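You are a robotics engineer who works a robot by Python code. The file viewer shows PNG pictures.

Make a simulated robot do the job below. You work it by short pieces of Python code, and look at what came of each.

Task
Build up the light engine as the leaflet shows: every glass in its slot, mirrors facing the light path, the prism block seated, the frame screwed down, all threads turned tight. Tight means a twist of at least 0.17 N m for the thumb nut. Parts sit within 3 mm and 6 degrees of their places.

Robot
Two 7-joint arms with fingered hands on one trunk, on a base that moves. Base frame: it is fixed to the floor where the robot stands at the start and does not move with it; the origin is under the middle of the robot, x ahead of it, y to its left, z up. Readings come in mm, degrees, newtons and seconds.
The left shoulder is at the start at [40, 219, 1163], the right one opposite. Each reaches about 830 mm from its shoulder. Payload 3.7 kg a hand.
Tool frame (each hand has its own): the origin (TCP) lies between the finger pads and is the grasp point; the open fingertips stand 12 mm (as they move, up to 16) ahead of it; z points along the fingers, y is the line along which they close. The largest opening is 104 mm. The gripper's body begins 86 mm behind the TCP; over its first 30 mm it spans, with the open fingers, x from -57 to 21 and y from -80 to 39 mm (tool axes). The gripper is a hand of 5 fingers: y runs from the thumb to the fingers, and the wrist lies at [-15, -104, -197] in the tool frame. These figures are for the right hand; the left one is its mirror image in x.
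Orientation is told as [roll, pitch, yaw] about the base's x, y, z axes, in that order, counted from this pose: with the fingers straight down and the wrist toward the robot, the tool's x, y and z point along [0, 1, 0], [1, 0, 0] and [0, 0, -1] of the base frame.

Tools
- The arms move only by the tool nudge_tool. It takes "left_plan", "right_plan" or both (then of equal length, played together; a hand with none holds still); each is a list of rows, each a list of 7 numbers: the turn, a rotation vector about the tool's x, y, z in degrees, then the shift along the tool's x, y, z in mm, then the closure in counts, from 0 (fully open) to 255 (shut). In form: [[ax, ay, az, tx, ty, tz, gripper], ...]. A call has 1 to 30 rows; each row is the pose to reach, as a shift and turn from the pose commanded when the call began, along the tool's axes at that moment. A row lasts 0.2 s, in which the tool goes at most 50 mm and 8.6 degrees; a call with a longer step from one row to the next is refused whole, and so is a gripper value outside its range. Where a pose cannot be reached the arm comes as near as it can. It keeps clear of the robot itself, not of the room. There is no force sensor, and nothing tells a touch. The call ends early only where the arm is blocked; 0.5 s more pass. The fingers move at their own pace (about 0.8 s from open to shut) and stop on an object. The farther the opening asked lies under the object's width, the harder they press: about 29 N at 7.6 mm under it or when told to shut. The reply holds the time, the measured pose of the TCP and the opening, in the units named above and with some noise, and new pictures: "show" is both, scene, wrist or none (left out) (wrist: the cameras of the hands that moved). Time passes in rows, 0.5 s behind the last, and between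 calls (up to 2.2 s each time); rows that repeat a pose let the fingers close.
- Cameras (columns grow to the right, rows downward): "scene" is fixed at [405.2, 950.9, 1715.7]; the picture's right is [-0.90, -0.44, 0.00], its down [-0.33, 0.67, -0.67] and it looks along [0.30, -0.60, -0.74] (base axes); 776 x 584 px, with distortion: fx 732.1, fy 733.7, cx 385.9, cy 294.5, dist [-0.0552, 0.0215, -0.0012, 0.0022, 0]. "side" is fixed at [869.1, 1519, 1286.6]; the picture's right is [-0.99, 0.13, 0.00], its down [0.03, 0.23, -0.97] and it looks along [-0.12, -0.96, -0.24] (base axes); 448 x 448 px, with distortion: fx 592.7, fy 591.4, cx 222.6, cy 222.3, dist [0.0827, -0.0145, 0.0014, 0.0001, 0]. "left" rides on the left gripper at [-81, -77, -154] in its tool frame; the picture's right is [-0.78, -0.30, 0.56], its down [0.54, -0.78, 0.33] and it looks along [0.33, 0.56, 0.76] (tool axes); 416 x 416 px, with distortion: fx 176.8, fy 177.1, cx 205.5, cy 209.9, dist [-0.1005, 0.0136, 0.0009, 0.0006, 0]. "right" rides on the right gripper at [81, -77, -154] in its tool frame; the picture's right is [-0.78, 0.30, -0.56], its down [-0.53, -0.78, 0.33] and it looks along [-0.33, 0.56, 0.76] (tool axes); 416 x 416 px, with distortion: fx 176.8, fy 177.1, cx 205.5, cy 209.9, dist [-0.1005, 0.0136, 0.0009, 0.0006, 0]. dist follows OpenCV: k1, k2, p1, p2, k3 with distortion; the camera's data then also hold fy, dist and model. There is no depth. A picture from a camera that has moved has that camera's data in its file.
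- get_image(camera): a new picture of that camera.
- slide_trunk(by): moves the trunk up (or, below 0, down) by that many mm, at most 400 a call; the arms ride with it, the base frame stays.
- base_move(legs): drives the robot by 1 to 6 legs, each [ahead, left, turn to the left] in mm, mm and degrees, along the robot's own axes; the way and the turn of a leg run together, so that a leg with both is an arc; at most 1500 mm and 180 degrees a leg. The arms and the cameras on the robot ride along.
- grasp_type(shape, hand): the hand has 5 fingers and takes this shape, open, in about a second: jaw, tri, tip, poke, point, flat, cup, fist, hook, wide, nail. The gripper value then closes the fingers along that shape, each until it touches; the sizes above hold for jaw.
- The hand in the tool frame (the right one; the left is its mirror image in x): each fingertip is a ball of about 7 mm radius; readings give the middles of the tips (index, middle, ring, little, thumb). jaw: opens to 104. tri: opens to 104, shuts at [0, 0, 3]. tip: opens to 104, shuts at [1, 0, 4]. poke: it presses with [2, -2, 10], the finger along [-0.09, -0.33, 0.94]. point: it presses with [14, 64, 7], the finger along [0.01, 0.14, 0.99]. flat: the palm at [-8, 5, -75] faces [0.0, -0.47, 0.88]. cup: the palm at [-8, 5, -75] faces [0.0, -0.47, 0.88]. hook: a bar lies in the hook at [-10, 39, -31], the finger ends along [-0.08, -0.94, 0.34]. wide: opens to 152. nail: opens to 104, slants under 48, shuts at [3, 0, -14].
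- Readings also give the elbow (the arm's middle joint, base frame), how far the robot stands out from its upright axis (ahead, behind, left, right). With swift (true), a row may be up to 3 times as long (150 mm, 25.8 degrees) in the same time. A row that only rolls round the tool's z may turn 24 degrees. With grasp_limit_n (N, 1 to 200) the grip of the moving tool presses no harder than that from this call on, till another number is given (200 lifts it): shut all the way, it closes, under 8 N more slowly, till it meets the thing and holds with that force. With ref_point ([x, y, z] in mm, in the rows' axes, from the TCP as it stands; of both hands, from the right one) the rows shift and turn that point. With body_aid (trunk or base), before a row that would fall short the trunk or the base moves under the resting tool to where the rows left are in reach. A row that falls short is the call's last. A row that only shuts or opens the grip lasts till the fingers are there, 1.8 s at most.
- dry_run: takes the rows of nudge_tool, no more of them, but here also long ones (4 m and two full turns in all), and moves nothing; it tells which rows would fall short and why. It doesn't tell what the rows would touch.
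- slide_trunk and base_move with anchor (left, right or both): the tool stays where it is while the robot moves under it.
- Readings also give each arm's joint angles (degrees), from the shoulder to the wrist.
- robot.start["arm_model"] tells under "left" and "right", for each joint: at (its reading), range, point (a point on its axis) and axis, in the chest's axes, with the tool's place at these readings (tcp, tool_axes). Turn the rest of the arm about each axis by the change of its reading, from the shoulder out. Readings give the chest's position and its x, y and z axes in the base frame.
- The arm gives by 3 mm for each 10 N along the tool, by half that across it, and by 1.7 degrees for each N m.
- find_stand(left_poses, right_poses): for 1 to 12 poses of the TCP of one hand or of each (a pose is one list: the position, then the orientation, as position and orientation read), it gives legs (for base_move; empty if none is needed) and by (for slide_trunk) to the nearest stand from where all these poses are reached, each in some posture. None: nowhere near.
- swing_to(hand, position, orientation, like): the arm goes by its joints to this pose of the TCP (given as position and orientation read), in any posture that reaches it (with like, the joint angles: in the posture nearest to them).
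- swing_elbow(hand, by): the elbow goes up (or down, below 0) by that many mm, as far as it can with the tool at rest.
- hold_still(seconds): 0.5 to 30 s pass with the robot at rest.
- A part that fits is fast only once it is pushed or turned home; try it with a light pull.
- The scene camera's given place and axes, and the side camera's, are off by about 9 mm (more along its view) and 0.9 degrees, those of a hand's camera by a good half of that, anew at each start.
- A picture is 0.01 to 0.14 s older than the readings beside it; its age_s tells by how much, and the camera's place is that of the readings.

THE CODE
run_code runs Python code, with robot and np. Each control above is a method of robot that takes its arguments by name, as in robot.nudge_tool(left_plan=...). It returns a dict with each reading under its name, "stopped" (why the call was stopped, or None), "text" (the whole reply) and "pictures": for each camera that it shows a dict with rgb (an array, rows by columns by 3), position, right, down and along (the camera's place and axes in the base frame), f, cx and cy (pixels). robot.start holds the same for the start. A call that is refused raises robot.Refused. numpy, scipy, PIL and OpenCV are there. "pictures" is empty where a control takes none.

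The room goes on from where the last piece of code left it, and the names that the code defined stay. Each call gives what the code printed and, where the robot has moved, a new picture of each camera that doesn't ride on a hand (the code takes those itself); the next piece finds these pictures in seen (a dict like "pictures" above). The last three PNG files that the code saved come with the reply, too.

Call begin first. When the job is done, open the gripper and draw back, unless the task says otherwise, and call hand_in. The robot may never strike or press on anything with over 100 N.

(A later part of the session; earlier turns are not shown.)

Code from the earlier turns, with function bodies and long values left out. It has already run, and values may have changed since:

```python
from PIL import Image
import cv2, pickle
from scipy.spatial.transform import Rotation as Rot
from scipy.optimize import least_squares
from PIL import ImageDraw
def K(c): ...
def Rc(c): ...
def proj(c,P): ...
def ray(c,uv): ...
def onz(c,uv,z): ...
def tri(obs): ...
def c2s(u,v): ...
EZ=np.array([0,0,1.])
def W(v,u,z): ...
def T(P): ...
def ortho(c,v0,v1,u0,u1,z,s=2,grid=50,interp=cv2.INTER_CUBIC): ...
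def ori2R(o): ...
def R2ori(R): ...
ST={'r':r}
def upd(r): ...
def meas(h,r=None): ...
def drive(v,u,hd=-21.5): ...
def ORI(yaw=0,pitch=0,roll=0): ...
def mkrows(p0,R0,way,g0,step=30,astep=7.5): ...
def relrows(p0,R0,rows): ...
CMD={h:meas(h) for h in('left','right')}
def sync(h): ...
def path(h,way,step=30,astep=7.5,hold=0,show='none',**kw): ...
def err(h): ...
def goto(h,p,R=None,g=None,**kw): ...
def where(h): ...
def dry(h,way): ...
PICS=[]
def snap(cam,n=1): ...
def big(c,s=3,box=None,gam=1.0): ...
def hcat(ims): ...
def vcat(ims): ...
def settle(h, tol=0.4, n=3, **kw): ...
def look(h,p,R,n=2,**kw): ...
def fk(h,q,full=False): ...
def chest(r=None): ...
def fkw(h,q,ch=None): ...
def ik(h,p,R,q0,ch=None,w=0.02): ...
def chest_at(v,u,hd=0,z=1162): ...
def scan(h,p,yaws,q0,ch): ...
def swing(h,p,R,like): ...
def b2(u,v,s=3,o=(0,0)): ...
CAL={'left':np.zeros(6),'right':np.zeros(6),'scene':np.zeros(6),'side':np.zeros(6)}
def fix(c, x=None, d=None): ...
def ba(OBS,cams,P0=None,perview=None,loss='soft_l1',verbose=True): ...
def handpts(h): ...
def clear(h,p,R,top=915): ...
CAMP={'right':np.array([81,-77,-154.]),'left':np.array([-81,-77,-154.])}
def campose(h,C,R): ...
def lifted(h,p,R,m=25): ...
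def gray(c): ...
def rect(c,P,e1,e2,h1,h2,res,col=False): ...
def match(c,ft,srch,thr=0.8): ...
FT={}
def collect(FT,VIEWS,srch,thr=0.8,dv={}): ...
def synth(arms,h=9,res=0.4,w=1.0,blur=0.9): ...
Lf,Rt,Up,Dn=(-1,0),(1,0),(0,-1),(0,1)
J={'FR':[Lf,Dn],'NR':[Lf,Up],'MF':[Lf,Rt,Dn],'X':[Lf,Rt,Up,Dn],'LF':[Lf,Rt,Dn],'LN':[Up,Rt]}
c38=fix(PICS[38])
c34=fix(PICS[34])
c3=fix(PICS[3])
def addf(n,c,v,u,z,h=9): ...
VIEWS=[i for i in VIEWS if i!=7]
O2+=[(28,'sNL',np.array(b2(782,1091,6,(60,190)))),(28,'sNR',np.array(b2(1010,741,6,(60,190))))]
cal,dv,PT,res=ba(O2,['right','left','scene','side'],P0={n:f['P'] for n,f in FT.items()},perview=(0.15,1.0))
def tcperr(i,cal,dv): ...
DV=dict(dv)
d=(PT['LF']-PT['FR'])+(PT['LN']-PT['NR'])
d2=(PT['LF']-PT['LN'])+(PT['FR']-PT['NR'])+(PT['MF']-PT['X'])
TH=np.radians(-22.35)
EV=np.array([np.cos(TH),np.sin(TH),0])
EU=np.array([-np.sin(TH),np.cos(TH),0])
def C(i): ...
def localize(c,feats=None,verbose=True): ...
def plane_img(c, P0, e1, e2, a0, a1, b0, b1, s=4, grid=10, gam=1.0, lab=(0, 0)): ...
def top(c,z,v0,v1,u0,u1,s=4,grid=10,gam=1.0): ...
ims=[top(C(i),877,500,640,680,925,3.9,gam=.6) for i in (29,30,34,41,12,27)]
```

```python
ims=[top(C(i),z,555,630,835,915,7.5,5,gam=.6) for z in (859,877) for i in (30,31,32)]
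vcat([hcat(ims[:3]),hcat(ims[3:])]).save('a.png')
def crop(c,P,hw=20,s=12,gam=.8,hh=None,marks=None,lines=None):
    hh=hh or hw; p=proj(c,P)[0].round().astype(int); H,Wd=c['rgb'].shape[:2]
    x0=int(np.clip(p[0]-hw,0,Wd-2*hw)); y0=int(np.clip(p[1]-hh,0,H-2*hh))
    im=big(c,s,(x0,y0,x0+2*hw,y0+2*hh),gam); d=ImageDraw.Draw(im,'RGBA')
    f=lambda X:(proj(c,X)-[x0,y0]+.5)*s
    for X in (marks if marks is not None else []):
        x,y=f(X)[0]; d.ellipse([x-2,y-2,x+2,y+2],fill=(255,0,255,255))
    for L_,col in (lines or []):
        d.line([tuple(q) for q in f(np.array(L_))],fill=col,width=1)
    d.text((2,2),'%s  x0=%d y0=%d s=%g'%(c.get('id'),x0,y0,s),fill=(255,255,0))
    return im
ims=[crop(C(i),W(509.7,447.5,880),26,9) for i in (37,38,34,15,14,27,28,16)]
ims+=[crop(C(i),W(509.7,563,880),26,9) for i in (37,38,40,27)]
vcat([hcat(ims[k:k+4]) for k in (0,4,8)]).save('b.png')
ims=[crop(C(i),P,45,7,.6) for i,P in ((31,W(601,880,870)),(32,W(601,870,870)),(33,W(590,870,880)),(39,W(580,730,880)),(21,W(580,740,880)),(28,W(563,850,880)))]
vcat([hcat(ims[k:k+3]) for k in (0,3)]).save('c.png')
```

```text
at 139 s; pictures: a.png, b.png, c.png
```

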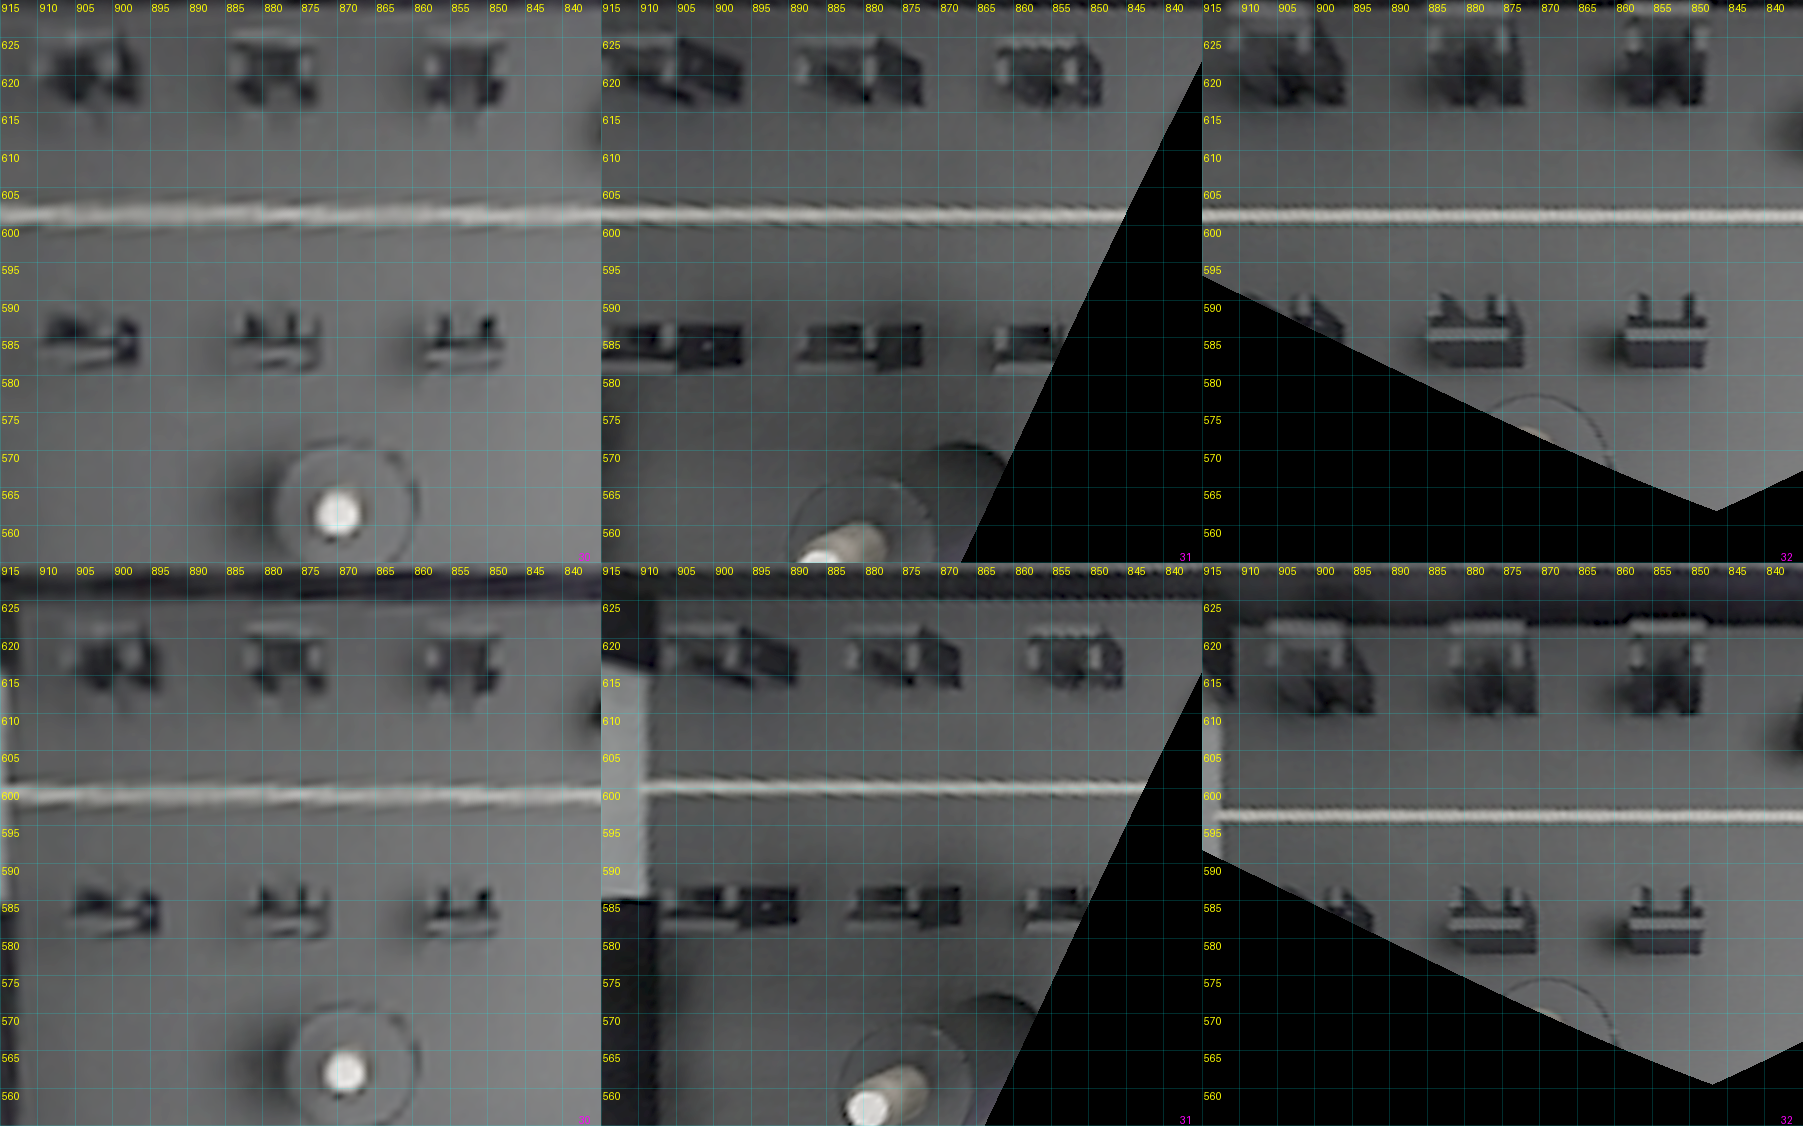

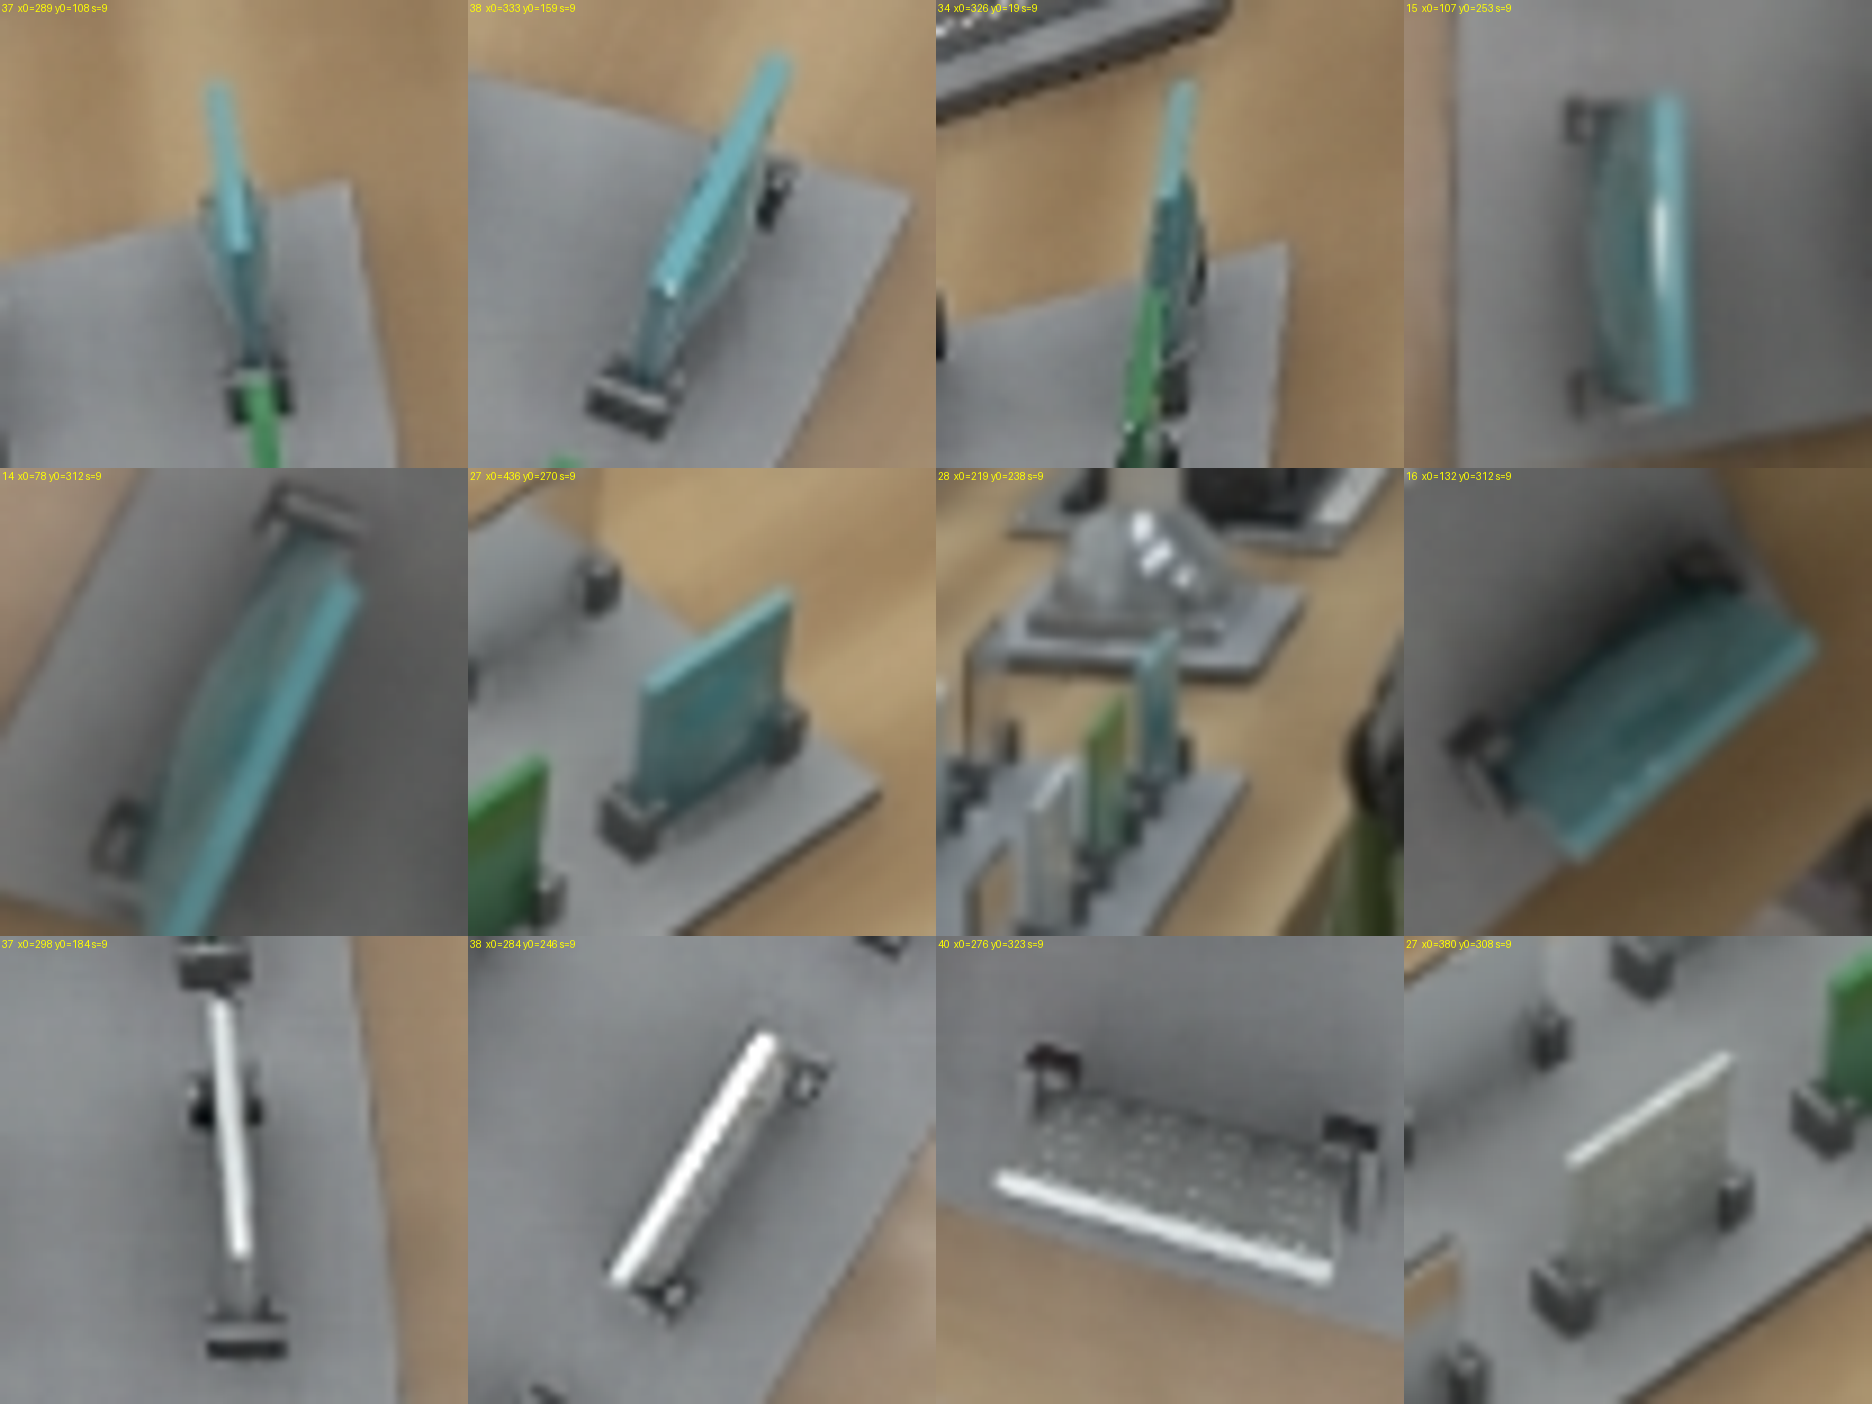

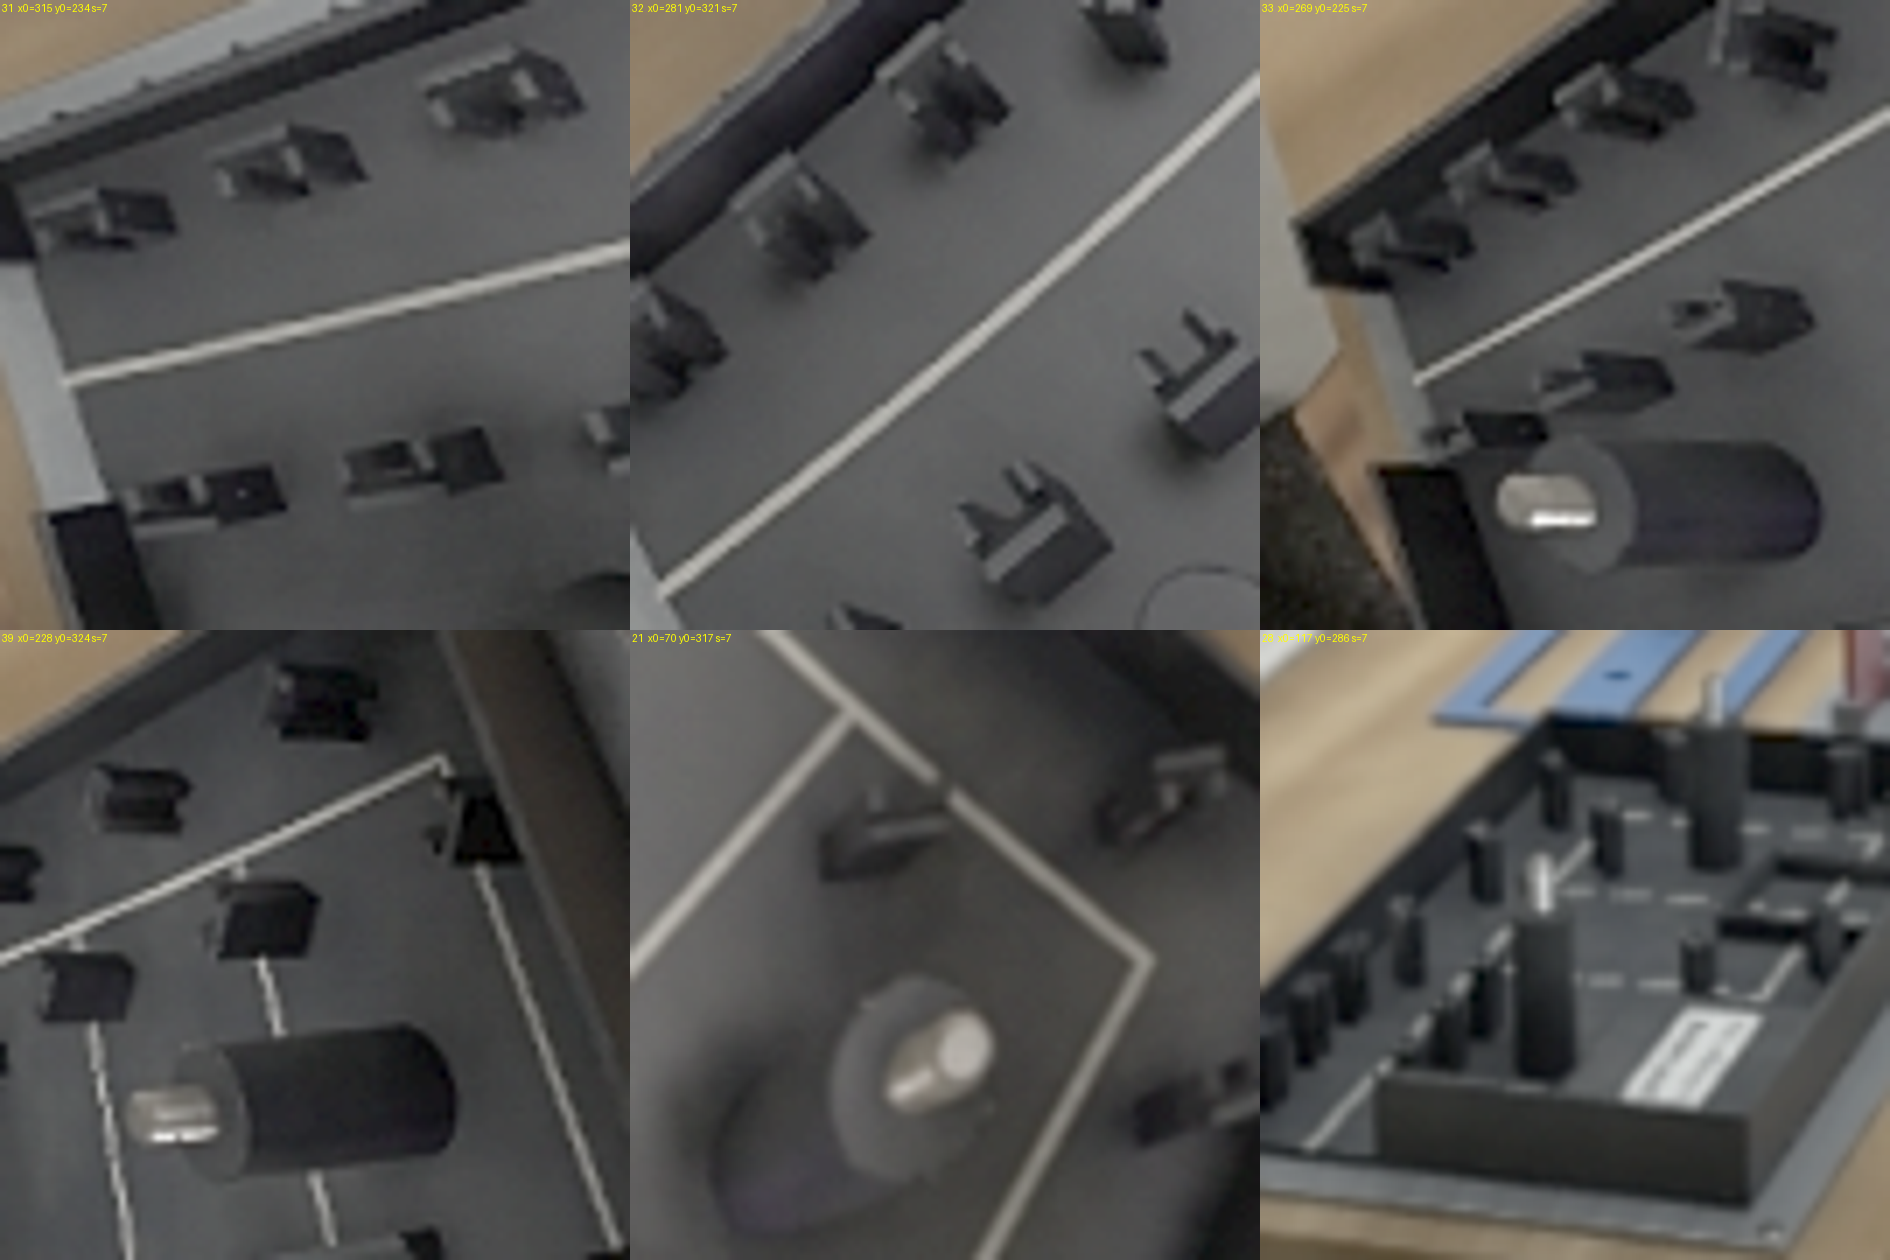

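```python
SLOT={'s1':(601.27,901.24,0),'s2':(601.27,877.24,0),'s3':(601.27,853.24,0),'red':(601.27,817.24,45),'green':(601.27,765.26,45),'mA':(601.24,713.26,45),'mB':(525.25,713.24,-45),'mC':(525.24,817.24,45)}
RACK={'w1':(509.7,562.0),'w2':(555.6,504.4),'teal':(509.7,447.2),'red':(555.6,619.5),'green':(509.7,504.4),'m1':(509.7,619.8),'m2':(555.6,562.0),'m3':(555.6,447.0)}
for rv,ru in((80,700),(90,730)):
    ch=chest_at(rv,ru); print(rv,ru)
    for n,(v,u,y) in SLOT.items():
        q,e=ik('right',W(v,u,897),ORI(y),[85,10,-87,80,60,-70,40],ch); print('  ',n,q.round(0),round(e,1))
    for n in('teal','red'):
        q,e=ik('right',W(*RACK[n],894),ORI(90),[85,40,-87,90,100,-60,-40],ch); print('  ',n,q.round(0),round(e,1))
r=drive(90,730,-22.35); sync('left'); sync('right'); where('left'); where('right')
```

```text
80 700
   s1 [ 79. -20. -90.  56.  43. -80.  81.] 1.6
   s2 [ 80. -15. -91.  63.  44. -81.  82.] 0.0
   s3 [ 79. -10. -90.  69.  43. -83.  83.] 0.0
   red [ 78.   7. -87.  80.  59. -58.  34.] 0.0
   green [ 78.  16. -87.  88.  60. -57.  32.] 0.0
   mA [ 78.  25. -86.  94.  62. -56.  29.] 0.0
   mB [  83.    2.  -96.   95.   57. -112.  135.] 0.0
   mC [ 77.  10. -89.  98.  51. -65.  49.] 0.0
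   teal [ 76.  65. -85.  98. 116. -65. -66.] 0.0
   red [ 78.  39. -86.  91. 106. -59. -45.] 0.0
90 730
   s1 [ 80. -13. -90.  67.  43. -83.  84.] 0.0
   s2 [ 79.  -9. -90.  73.  42. -84.  85.] 0.0
   s3 [ 79.  -4. -89.  79.  42. -85.  85.] 0.0
   red [ 78.  13. -87.  87.  58. -58.  35.] 0.0
   green [ 78.  22. -87.  94.  60. -57.  33.] 0.0
   mA [ 78.  30. -86.  99.  62. -56.  28.] 0.0
   mB [  84.    8.  -97.  102.   58. -112.  137.] 0.0
   mC [ 77.  16. -89. 105.  50. -65.  49.] 0.0
   teal [ 76.  69. -85.  98. 119. -67. -70.] 0.0
   red [ 78.  44. -86.  95. 107. -59. -47.] 0.0
robot at [ 91.55 733.52   0.  ] -22.4
left T [ 351.77 1300.03 1019.8 ] ori [0.   0.   8.65] open 39.0 err [0. 0. 0.] [0. 0. 0.] q [61.7, 129.0, -68.9, 113.2, 109.8, -45.1, -7.3] elb [ -29. 1207. 1255.]
right T [ 410.66  394.71 1049.  ] ori [-0.1   0.   19.15] open 37.8 err [0. 0. 0.] [0. 0. 0.] q [102.1, 103.1, -78.7, 136.5, 94.8, -72.3, 16.8] elb [  83.  195. 1153.]
at 142 s; pictures: scene, side
```

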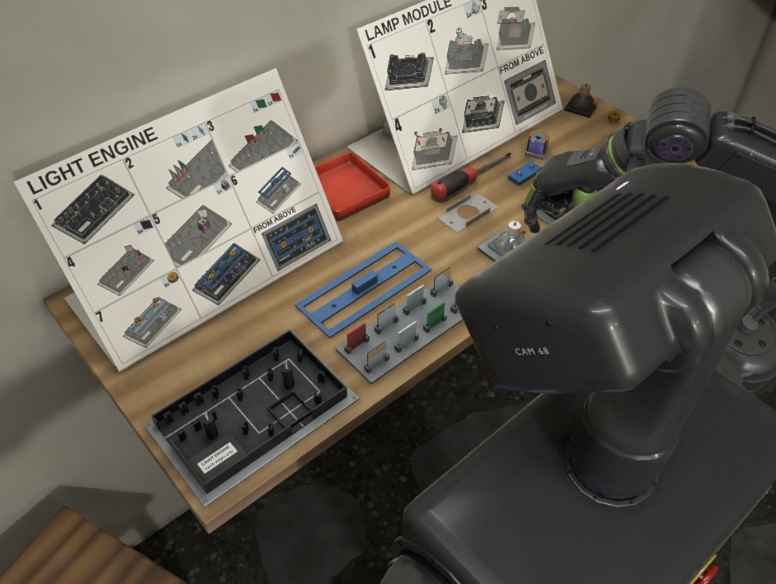

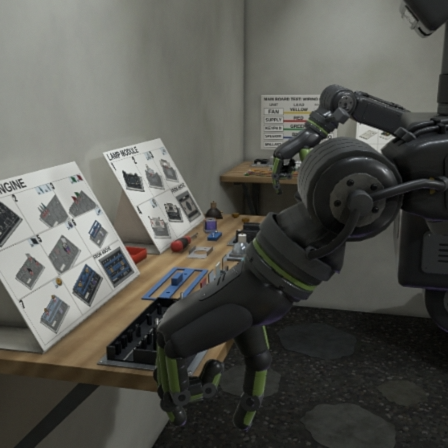

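```python
path('right',[(W(500,520,1000),ORI(70)),(W(509.7,562,935),ORI(90),146)],hold=2); settle('right')
def see(h,n=2,feats=None,wait=0.5,verbose=True):
    if wait: upd(robot.hold_still(seconds=wait))
    c=snap(h,n); localize(c,feats,verbose); return C(c['id'])
def tipsw(c):
    p,R=c.get('true',c['tcp']); t=np.array(c['tips'])[[0,4]]; return p+t@R.T
def circ(c,P,r):
    d=P-c['position']; d/=np.linalg.norm(d); a=np.cross(d,EZ+0.01*EU); a/=np.linalg.norm(a); b=np.cross(d,a)
    t=np.linspace(0,2*np.pi,30)[:,None]; return P+r*(np.cos(t)*a+np.sin(t)*b)
def boxl(P,R,sz,col=(255,0,255,200)):
    s=np.array(sz)/2; v=lambda a,b,c_:P+R@(s*[a,b,c_])
    L=[[v(a,-1,-1),v(a,1,-1),v(a,1,1),v(a,-1,1),v(a,-1,-1)] for a in(-1,1)]
    L+=[[v(-1,b,c_),v(1,b,c_)] for b in(-1,1) for c_ in(-1,1)]
    return [(l,col) for l in L]
c=see('right'); where('right'); print(c['tips'])
sc=snap('scene',2); sc=fix(sc)
GS=(3,34,42)
def ov(cam,c,P,hw=40,s=10,extra=[],gam=.8):
    return crop(cam,P,hw,s,gam,lines=[(circ(cam,t,7),(0,255,255,200)) for t in tipsw(c)]+extra)
g=boxl(W(509.7,562,876.5),ORI(90),GS)
hcat([ov(c,c,W(509.7,562,910),45,10,g),ov(sc,c,W(509.7,562,910),45,10,g)]).save('a.png'); big(c,2.5).save('b.png')
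```

```text
loc 44 n 24 ['NR', 'X', 'LN', 'fh2', 'fc2', 'fc3', 'rc1', 'rc2', 'lab1', 'lab2'] med 0.11 tcp true [510.75 564.44 934.29] d [-0.74  2.1  -1.31]
right T [511.49 562.34 935.6 ] ori [ 0.2   0.3  89.75] open 43.5 err [1.79 0.34 0.6 ] [-0.3   0.2  -0.25] q [83.0, 58.5, -86.7, 106.5, 112.6, -62.1, -48.6] elb [ 315.  253. 1143.]
[[-0.6, 28.7, 3.8], [-9.1, -3.1, -47.1], [-25.6, -6.5, -54.7], [-36.2, -7.6, -61.9], [-0.4, -29.9, 2.8]]
at 147 s; pictures: scene, side, a.png, b.png
```

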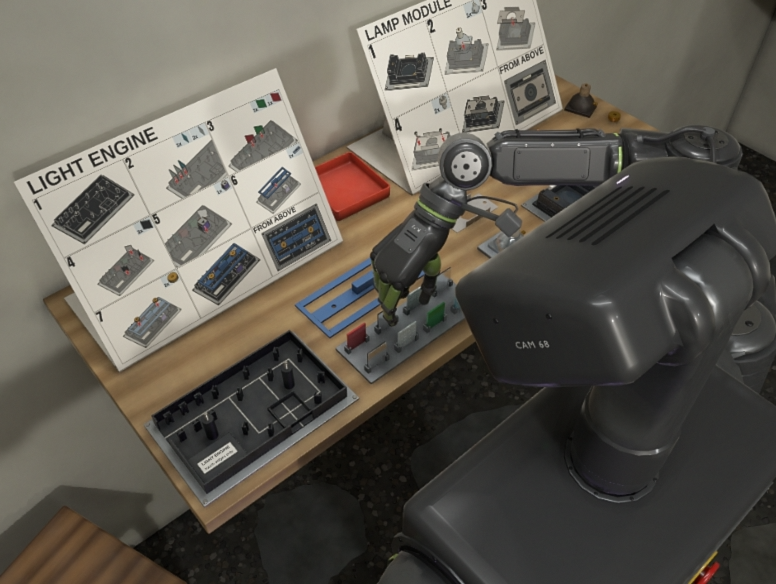

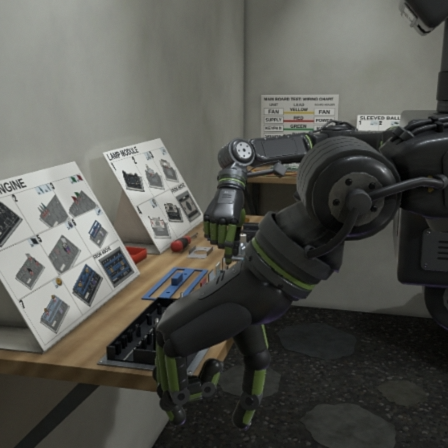

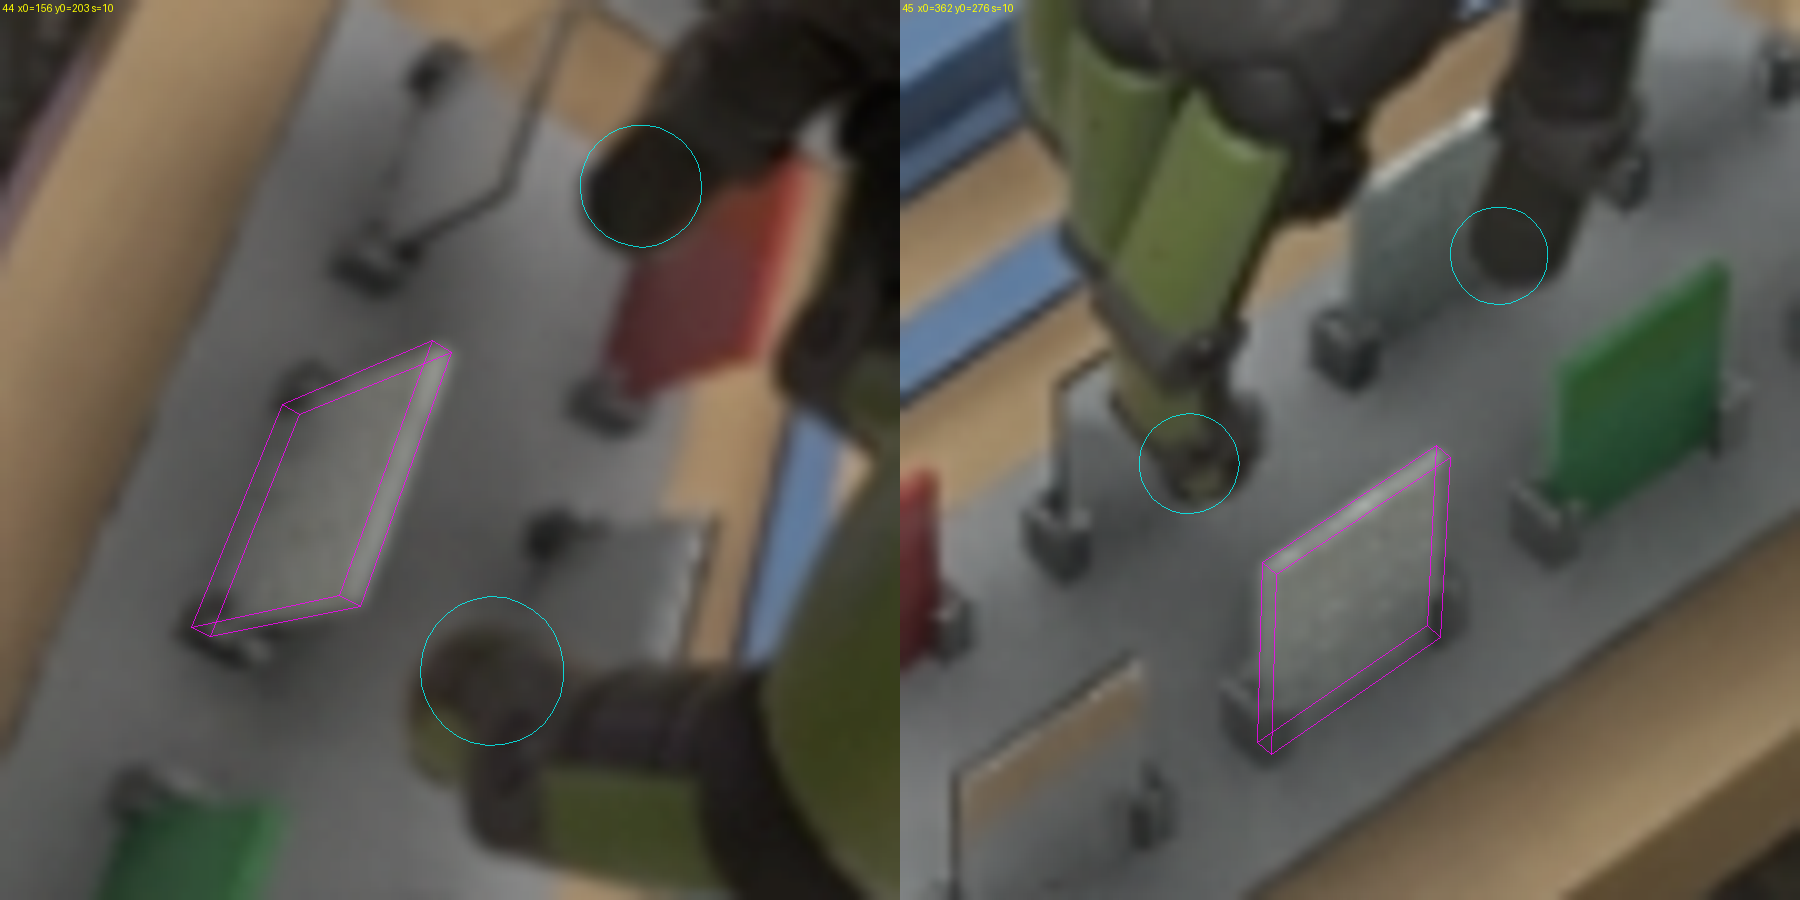

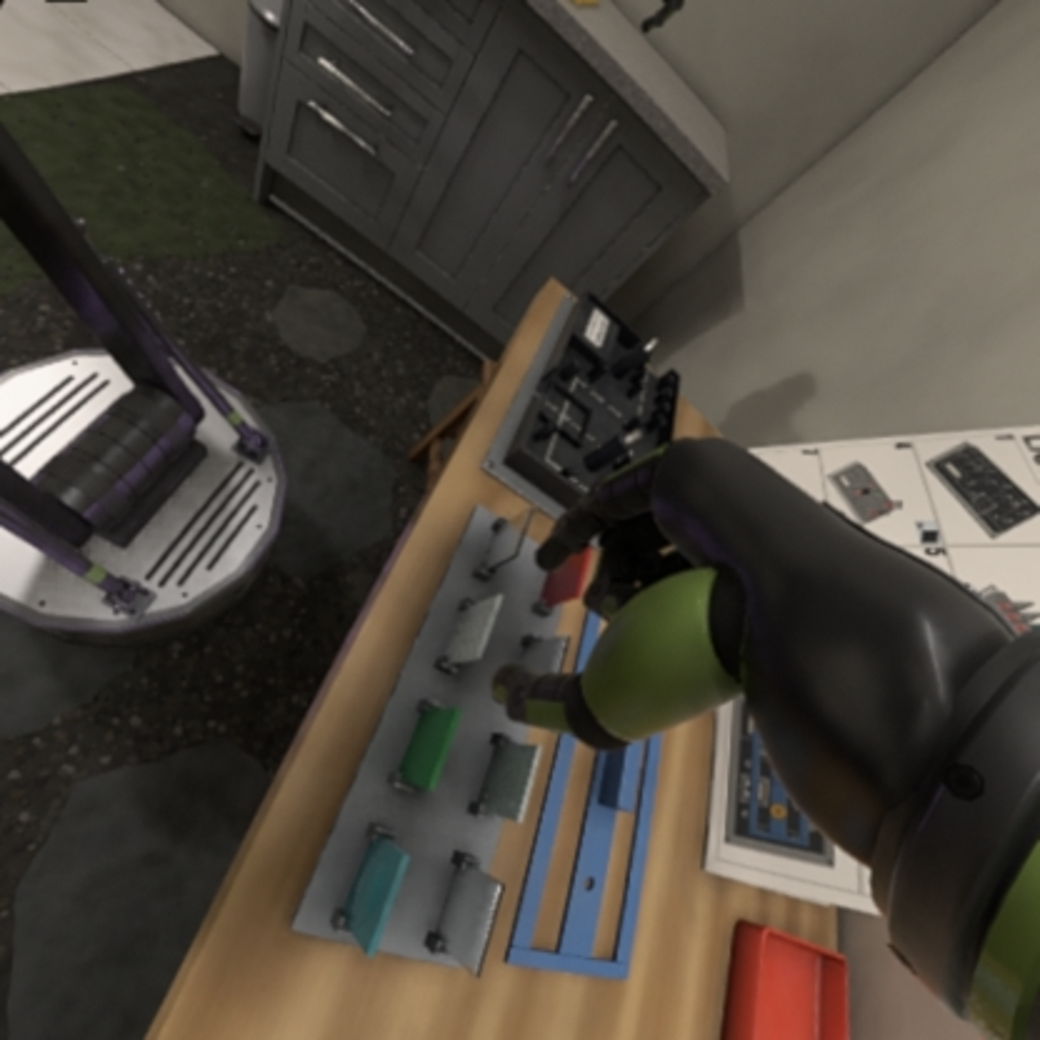

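```python
h='right'
p0,R0_=CMD[h]
for d in [(0,0,0),(-1,0,0),(-2,0,0),(-3,0,0),(-2,0,0),(-1,0,0),(0,0,0),(0,-1,0),(0,-2,0),(0,-3,0),(0,-2,0),(0,0,0),(0,0,-1),(0,0,-2),(0,0,-1),(0,0,0)]:
    goto(h,p0+W(*d),R0_); m1=T(meas(h)[0]-p0)
    c=see(h,1,verbose=False)
    print(d,m1,T(meas(h)[0]-p0),T(c['true'][0]-p0),T(np.degrees(Rot.from_matrix(c['true'][1]@R0_.T).as_rotvec())))
```

```text
(0, 0, 0) [1.79 0.34 0.5 ] [1.79 0.34 0.5 ] [ 0.98  2.5  -0.82] [-0.28  0.22 -0.26]
(-1, 0, 0) [-0.98  0.5   1.  ] [-0.95  0.41  0.9 ] [-2.55  0.74  2.53] [-0.33  0.19 -0.25]
(-2, 0, 0) [-1.39  0.44  1.6 ] [-1.35  0.35  1.7 ] [-1.48  0.79  2.91] [-0.34  0.22 -0.26]
(-3, 0, 0) [-1.71  0.42  1.2 ] [-1.8   0.38  1.1 ] [-1.85 -0.17  1.  ] [-0.46  0.2  -0.23]
(-2, 0, 0) [-1.8   0.38  1.1 ] [-1.8   0.38  1.2 ] [-1.81 -0.08  1.06] [-0.45  0.2  -0.22]
(-1, 0, 0) [-0.97 -0.57  1.5 ] [-1.01 -0.48  1.6 ] [-2.13  1.9   1.24] [-0.31  0.23 -0.26]
(0, 0, 0) [-0.08  1.2   0.1 ] [-0.21  1.25  0.  ] [-0.26  1.6  -0.23] [-0.3   0.14 -0.31]
(0, -1, 0) [-1.71 -0.88  0.6 ] [-1.81 -0.92  0.7 ] [-1.84 -0.97  0.39] [-0.34  0.27 -0.23]
(0, -2, 0) [ 0.27 -0.71  0.7 ] [ 0.31 -0.8   0.8 ] [ 0.45  0.46 -0.62] [-0.34  0.17 -0.23]
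(0, -3, 0) [ 0.04 -3.83  1.1 ] [-0.13 -3.69  1.1 ] [-0.95 -3.03  0.19] [-0.32  0.18 -0.19]
(0, -2, 0) [-0.62 -0.65  1.9 ] [-0.92 -0.44  1.5 ] [-1.16  0.35  2.06] [-0.28  0.17 -0.22]
(0, 0, 0) [-1.24  0.61  1.5 ] [-1.11  0.56  1.6 ] [-1.23  1.98  0.45] [-0.32  0.18 -0.3 ]
(0, 0, -1) [-0.48  1.9  -0.1 ] [-0.57  1.86  0.  ] [-0.85  2.28  0.72] [-0.37  0.07 -0.31]
(0, 0, -2) [-0.28  0.36 -0.4 ] [-0.33  0.23 -0.5 ] [-0.76  0.35 -0.1 ] [-0.3   0.17 -0.34]
(0, 0, -1) [-0.33  0.23 -0.5 ] [-0.33  0.23 -0.4 ] [-0.69  0.37 -0.05] [-0.29  0.18 -0.33]
(0, 0, 0) [0.07 0.83 1.3 ] [0.11 0.74 1.3 ] [-0.01  2.16  1.56] [-0.34  0.19 -0.22]
at 162 s; pictures: scene, side
```

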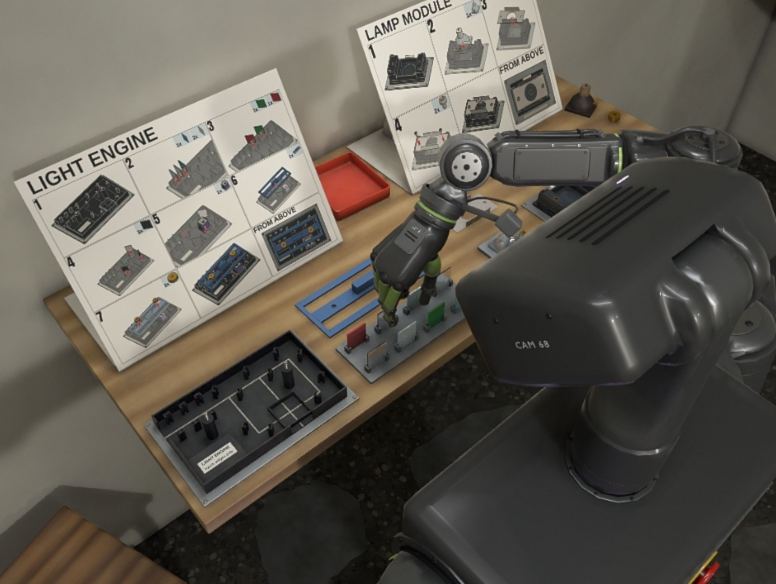

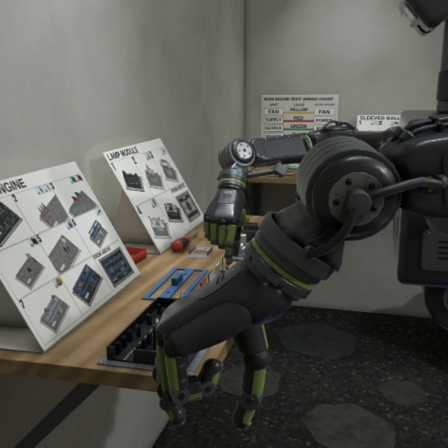

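```python
MNT={}
for h in('right','left'):
    A=[];B=[]
    for c in PICS:
        if c['cam']==h:
            p,R=c['tcp']; A.append(R.T@(c['position']-p)); B.append(Rc(c)@R)
    A=np.array(A); Bm=Rot.from_matrix(np.array(B)).mean()
    print(h,len(A),A.mean(0),A.std(0),np.degrees((Rot.from_matrix(np.array(B))*Bm.inv()).as_rotvec()).std(0))
    MNT[h]=(A.mean(0),Bm.as_matrix())
def truepose(c):
    # tool pose from the located camera
    h=c['cam']; x=CAL[h]; b=fix(PICS[c['id']],None,DV.get(c['id']))
    Rn=Rot.from_rotvec(np.radians(x[:3])).as_matrix()@Rc(b); pos=b['position']-Rn.T@x[3:]
    R=Rn.T@MNT[h][1]; return pos-R@MNT[h][0],R
ds=[(0,0,0),(-1,0,0),(-2,0,0),(-3,0,0),(-2,0,0),(-1,0,0),(0,0,0),(0,-1,0),(0,-2,0),(0,-3,0),(0,-2,0),(0,0,0),(0,0,-1),(0,0,-2),(0,0,-1),(0,0,0)]
for d,c in zip(ds,PICS[-16:]):
    p,R=truepose(c); print(d,T(p-p0),T(np.degrees(Rot.from_matrix(R@R0_.T).as_rotvec())),DV[c['id']])
```

```text
right 42 [  80.09  -76.45 -154.54] [0.93 1.6  1.1 ] [0.08 0.06 0.06]
left 15 [ -81.81  -77.31 -155.21] [0.72 1.04 1.03] [0.06 0.07 0.08]
(0, 0, 0) [ 0.29 -0.44  0.45] [-0.28  0.16 -0.23] [ 0.02 -0.    0.02 -0.7  -1.62  1.92]
(-1, 0, 0) [-0.64 -0.4   0.23] [-0.27  0.16 -0.23] [-0.02 -0.01 -0.02 -0.24 -1.72 -1.59]
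(-2, 0, 0) [-1.43 -0.06  1.05] [-0.31  0.15 -0.25] [-0.03 -0.03  0.    0.81 -0.91 -0.71]
(-3, 0, 0) [-1.97 -0.13  0.68] [-0.32  0.19 -0.24] [-0.11 -0.1  -0.07  0.01  0.1  -0.19]
(-2, 0, 0) [-1.89 -0.14  0.66] [-0.3   0.19 -0.23] [-0.1  -0.09 -0.07  0.02  0.11 -0.11]
(-1, 0, 0) [-0.78 -0.07  0.8 ] [-0.25  0.16 -0.19] [-0.01 -0.02  0.02 -0.28 -2.36  1.22]
(0, 0, 0) [0.05 0.32 0.51] [-0.31  0.17 -0.24] [-0.05  0.06  0.01 -0.25 -0.39  0.39]
(0, -1, 0) [-0.22 -1.15  0.89] [-0.28  0.16 -0.22] [-0.   -0.08  0.01  0.05  0.11  0.2 ]
(0, -2, 0) [ 0.23 -1.79  1.44] [-0.27  0.18 -0.21] [-0.03 -0.   -0.05 -0.32 -0.52  1.85]
(0, -3, 0) [-0.1  -3.29  0.67] [-0.23  0.19 -0.21] [ 0.01 -0.01 -0.06 -0.96 -0.59  0.77]
(0, -2, 0) [-0.37 -2.19  0.77] [-0.28  0.15 -0.21] [ 0.02  0.02 -0.03  0.27 -0.85 -0.09]
(0, 0, 0) [-0.18  0.33  1.44] [-0.3   0.2  -0.21] [-0.04  0.02  0.02 -0.36 -0.94  1.66]
(0, 0, -1) [-0.59  0.67 -0.37] [-0.31  0.19 -0.22] [-0.13  0.08 -0.05  0.02 -1.11 -0.32]
(0, 0, -2) [-0.22 -0.03 -1.09] [-0.28  0.17 -0.22] [-0.06  0.06  0.05 -0.22 -0.66 -0.34]
(0, 0, -1) [-0.15 -0.02 -1.04] [-0.26  0.18 -0.21] [-0.04  0.05  0.05 -0.17 -0.54 -0.28]
(0, 0, 0) [-0.72  0.2   0.7 ] [-0.32  0.17 -0.24] [-0.02 -0.02 -0.04  0.52 -1.33  0.55]
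at 162 s; pictures: none, as the robot has not moved
```

```python
for h in('right','left'):
    cs=[c for c in PICS if c['cam']==h and c['id']<44]
    A=np.vstack([np.c_[c['tcp'][1],np.eye(3)] for c in cs]); b=np.concatenate([c['position']-c['tcp'][0] for c in cs])
    x=np.linalg.lstsq(A,b,rcond=None)[0]; print(h,x,(A@x-b).std())
    print(np.array([T(c['position']-c['tcp'][0]-c['tcp'][1]@CAMP[h]) for c in PICS if c['cam']==h]).T.round(1))
    MNT[h]=(CAMP[h],MNT[h][1])
_loc=localize
def see(h,n=2,feats=None,wait=0.5,verbose=True):
    if wait: upd(robot.hold_still(seconds=wait))
    c=snap(h,n); _loc(c,feats,False); c['true']=truepose(c); p,R=c['true']
    if verbose: print('pic',c['id'],h,'true',T(p),'minus cmd',T(p-CMD[h][0]),T(np.degrees(Rot.from_matrix(R@CMD[h][1].T).as_rotvec())),'open',ST['r'][h+'_opening'])
    return C(c['id'])
c=see('right',3); sc=fix(snap('scene',4))
hcat([ov(c,c,W(509.7,562,920),40,11,g),ov(sc,c,W(509.7,562,920),40,11,g)]).save('a.png')
for Cc,R in [(W(520,700,1010),ORI(-10,-25,35)),(W(500,690,1000),ORI(-30,-35,30)),(W(470,700,1020),ORI(-40,-25,25))]:
    p,R=campose('left',Cc,R); q,e=ik('left',p,R,[70,30,-70,100,40,-70,30]); 
    cam=dict(PICS[30]); cam['position']=Cc; cam['right'],cam['down'],cam['along']=MNT['left'][1]@R.T
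    print(T(p),clear('left',p,R),q.round(0),round(e,1),proj(cam,W(510,562,930)))
```

```text
right [  81.37  -76.19 -154.34    0.75   -1.35    0.47] 0.8519628985419406
[[ 1.8  1.8  2.2  2.2  2.2  2.7  1.3  2.5  2.1  2.8  2.1  0.6  1.8  1.7  3.   1.5  1.1  1.4  1.6  1.5  2.5  0.2  1.1  0.2  2.1  0.1  0.1  2.8  0.8  0.7  0.8
   2.2  1.4  2.3  0.8  1.8  1.6  2.1  1.6  1.6  1.6  0.1]
 [ 0.3  0.3  0.   0.   0.   0.8 -1.1 -1.  -2.4  0.1  0.2  1.  -0.8  1.2 -2.  -0.9 -0.8 -2.3 -0.8  0.8 -1.4 -0.  -2.5 -1.5  0.9 -2.3 -2.4 -0.8 -0.4  0.2  0.1
  -1.7 -0.8  0.2 -1.9  0.1 -2.  -1.3 -1.4 -0.1 -0.1 -1.4]
 [ 0.4  0.4  0.6  0.6  0.6  0.9 -0.1  2.5  1.5 -0.2  1.9  1.4  2.2  0.8  0.7  0.4  1.  -0.5  2.2  0.9 -0.5 -0.6  1.8  0.8  1.2  1.6  1.7 -1.9 -1.5  0.  -0.1
  -0.1  1.3  0.8  2.5  0.9 -0.8  1.5 -0.5 -0.5 -0.5 -0.4]]
left [ -81.09  -76.77 -154.6    -1.21   -0.44    0.49] 0.8071276599908807
[[-2.  -1.4 -0.6 -2.   0.2 -0.7 -2.1 -1.6  0.4 -0.4 -0.3  0.1 -1.1 -0.5  0.2]
 [-0.  -0.6 -1.8 -0.5 -2.3 -0.1 -1.5 -0.7 -2.2 -0.4 -0.1 -1.6 -0.9 -0.6 -2.5]
 [-0.5  1.6  2.3  0.7  1.3  2.   0.9  1.   1.4  0.7 -0.  -0.1  1.   1.3  2.1]]
pic 62 right true [509.88 562.72 936.1 ] minus cmd [0.18 0.72 1.1 ] [-0.32  0.16 -0.25] open 43.5
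[648.75 834.37 970.32] (32, 115) [  69.   22.  -81.  107.    0. -103.   55.] 0.0 [[-23.96 350.18]]
[674.33 759.26 968.09] (25, 97) [ 60.  23. -76. 107. -10. -75.  53.] 0.0 [[-676278.4   443262.47]]
[646.58 732.62 957.07] (18, 116) [ 62.  25. -74. 110.   9. -68.  41.] 0.0 [[543.54 -41.97]]
at 163 s; pictures: scene, side, a.png
```

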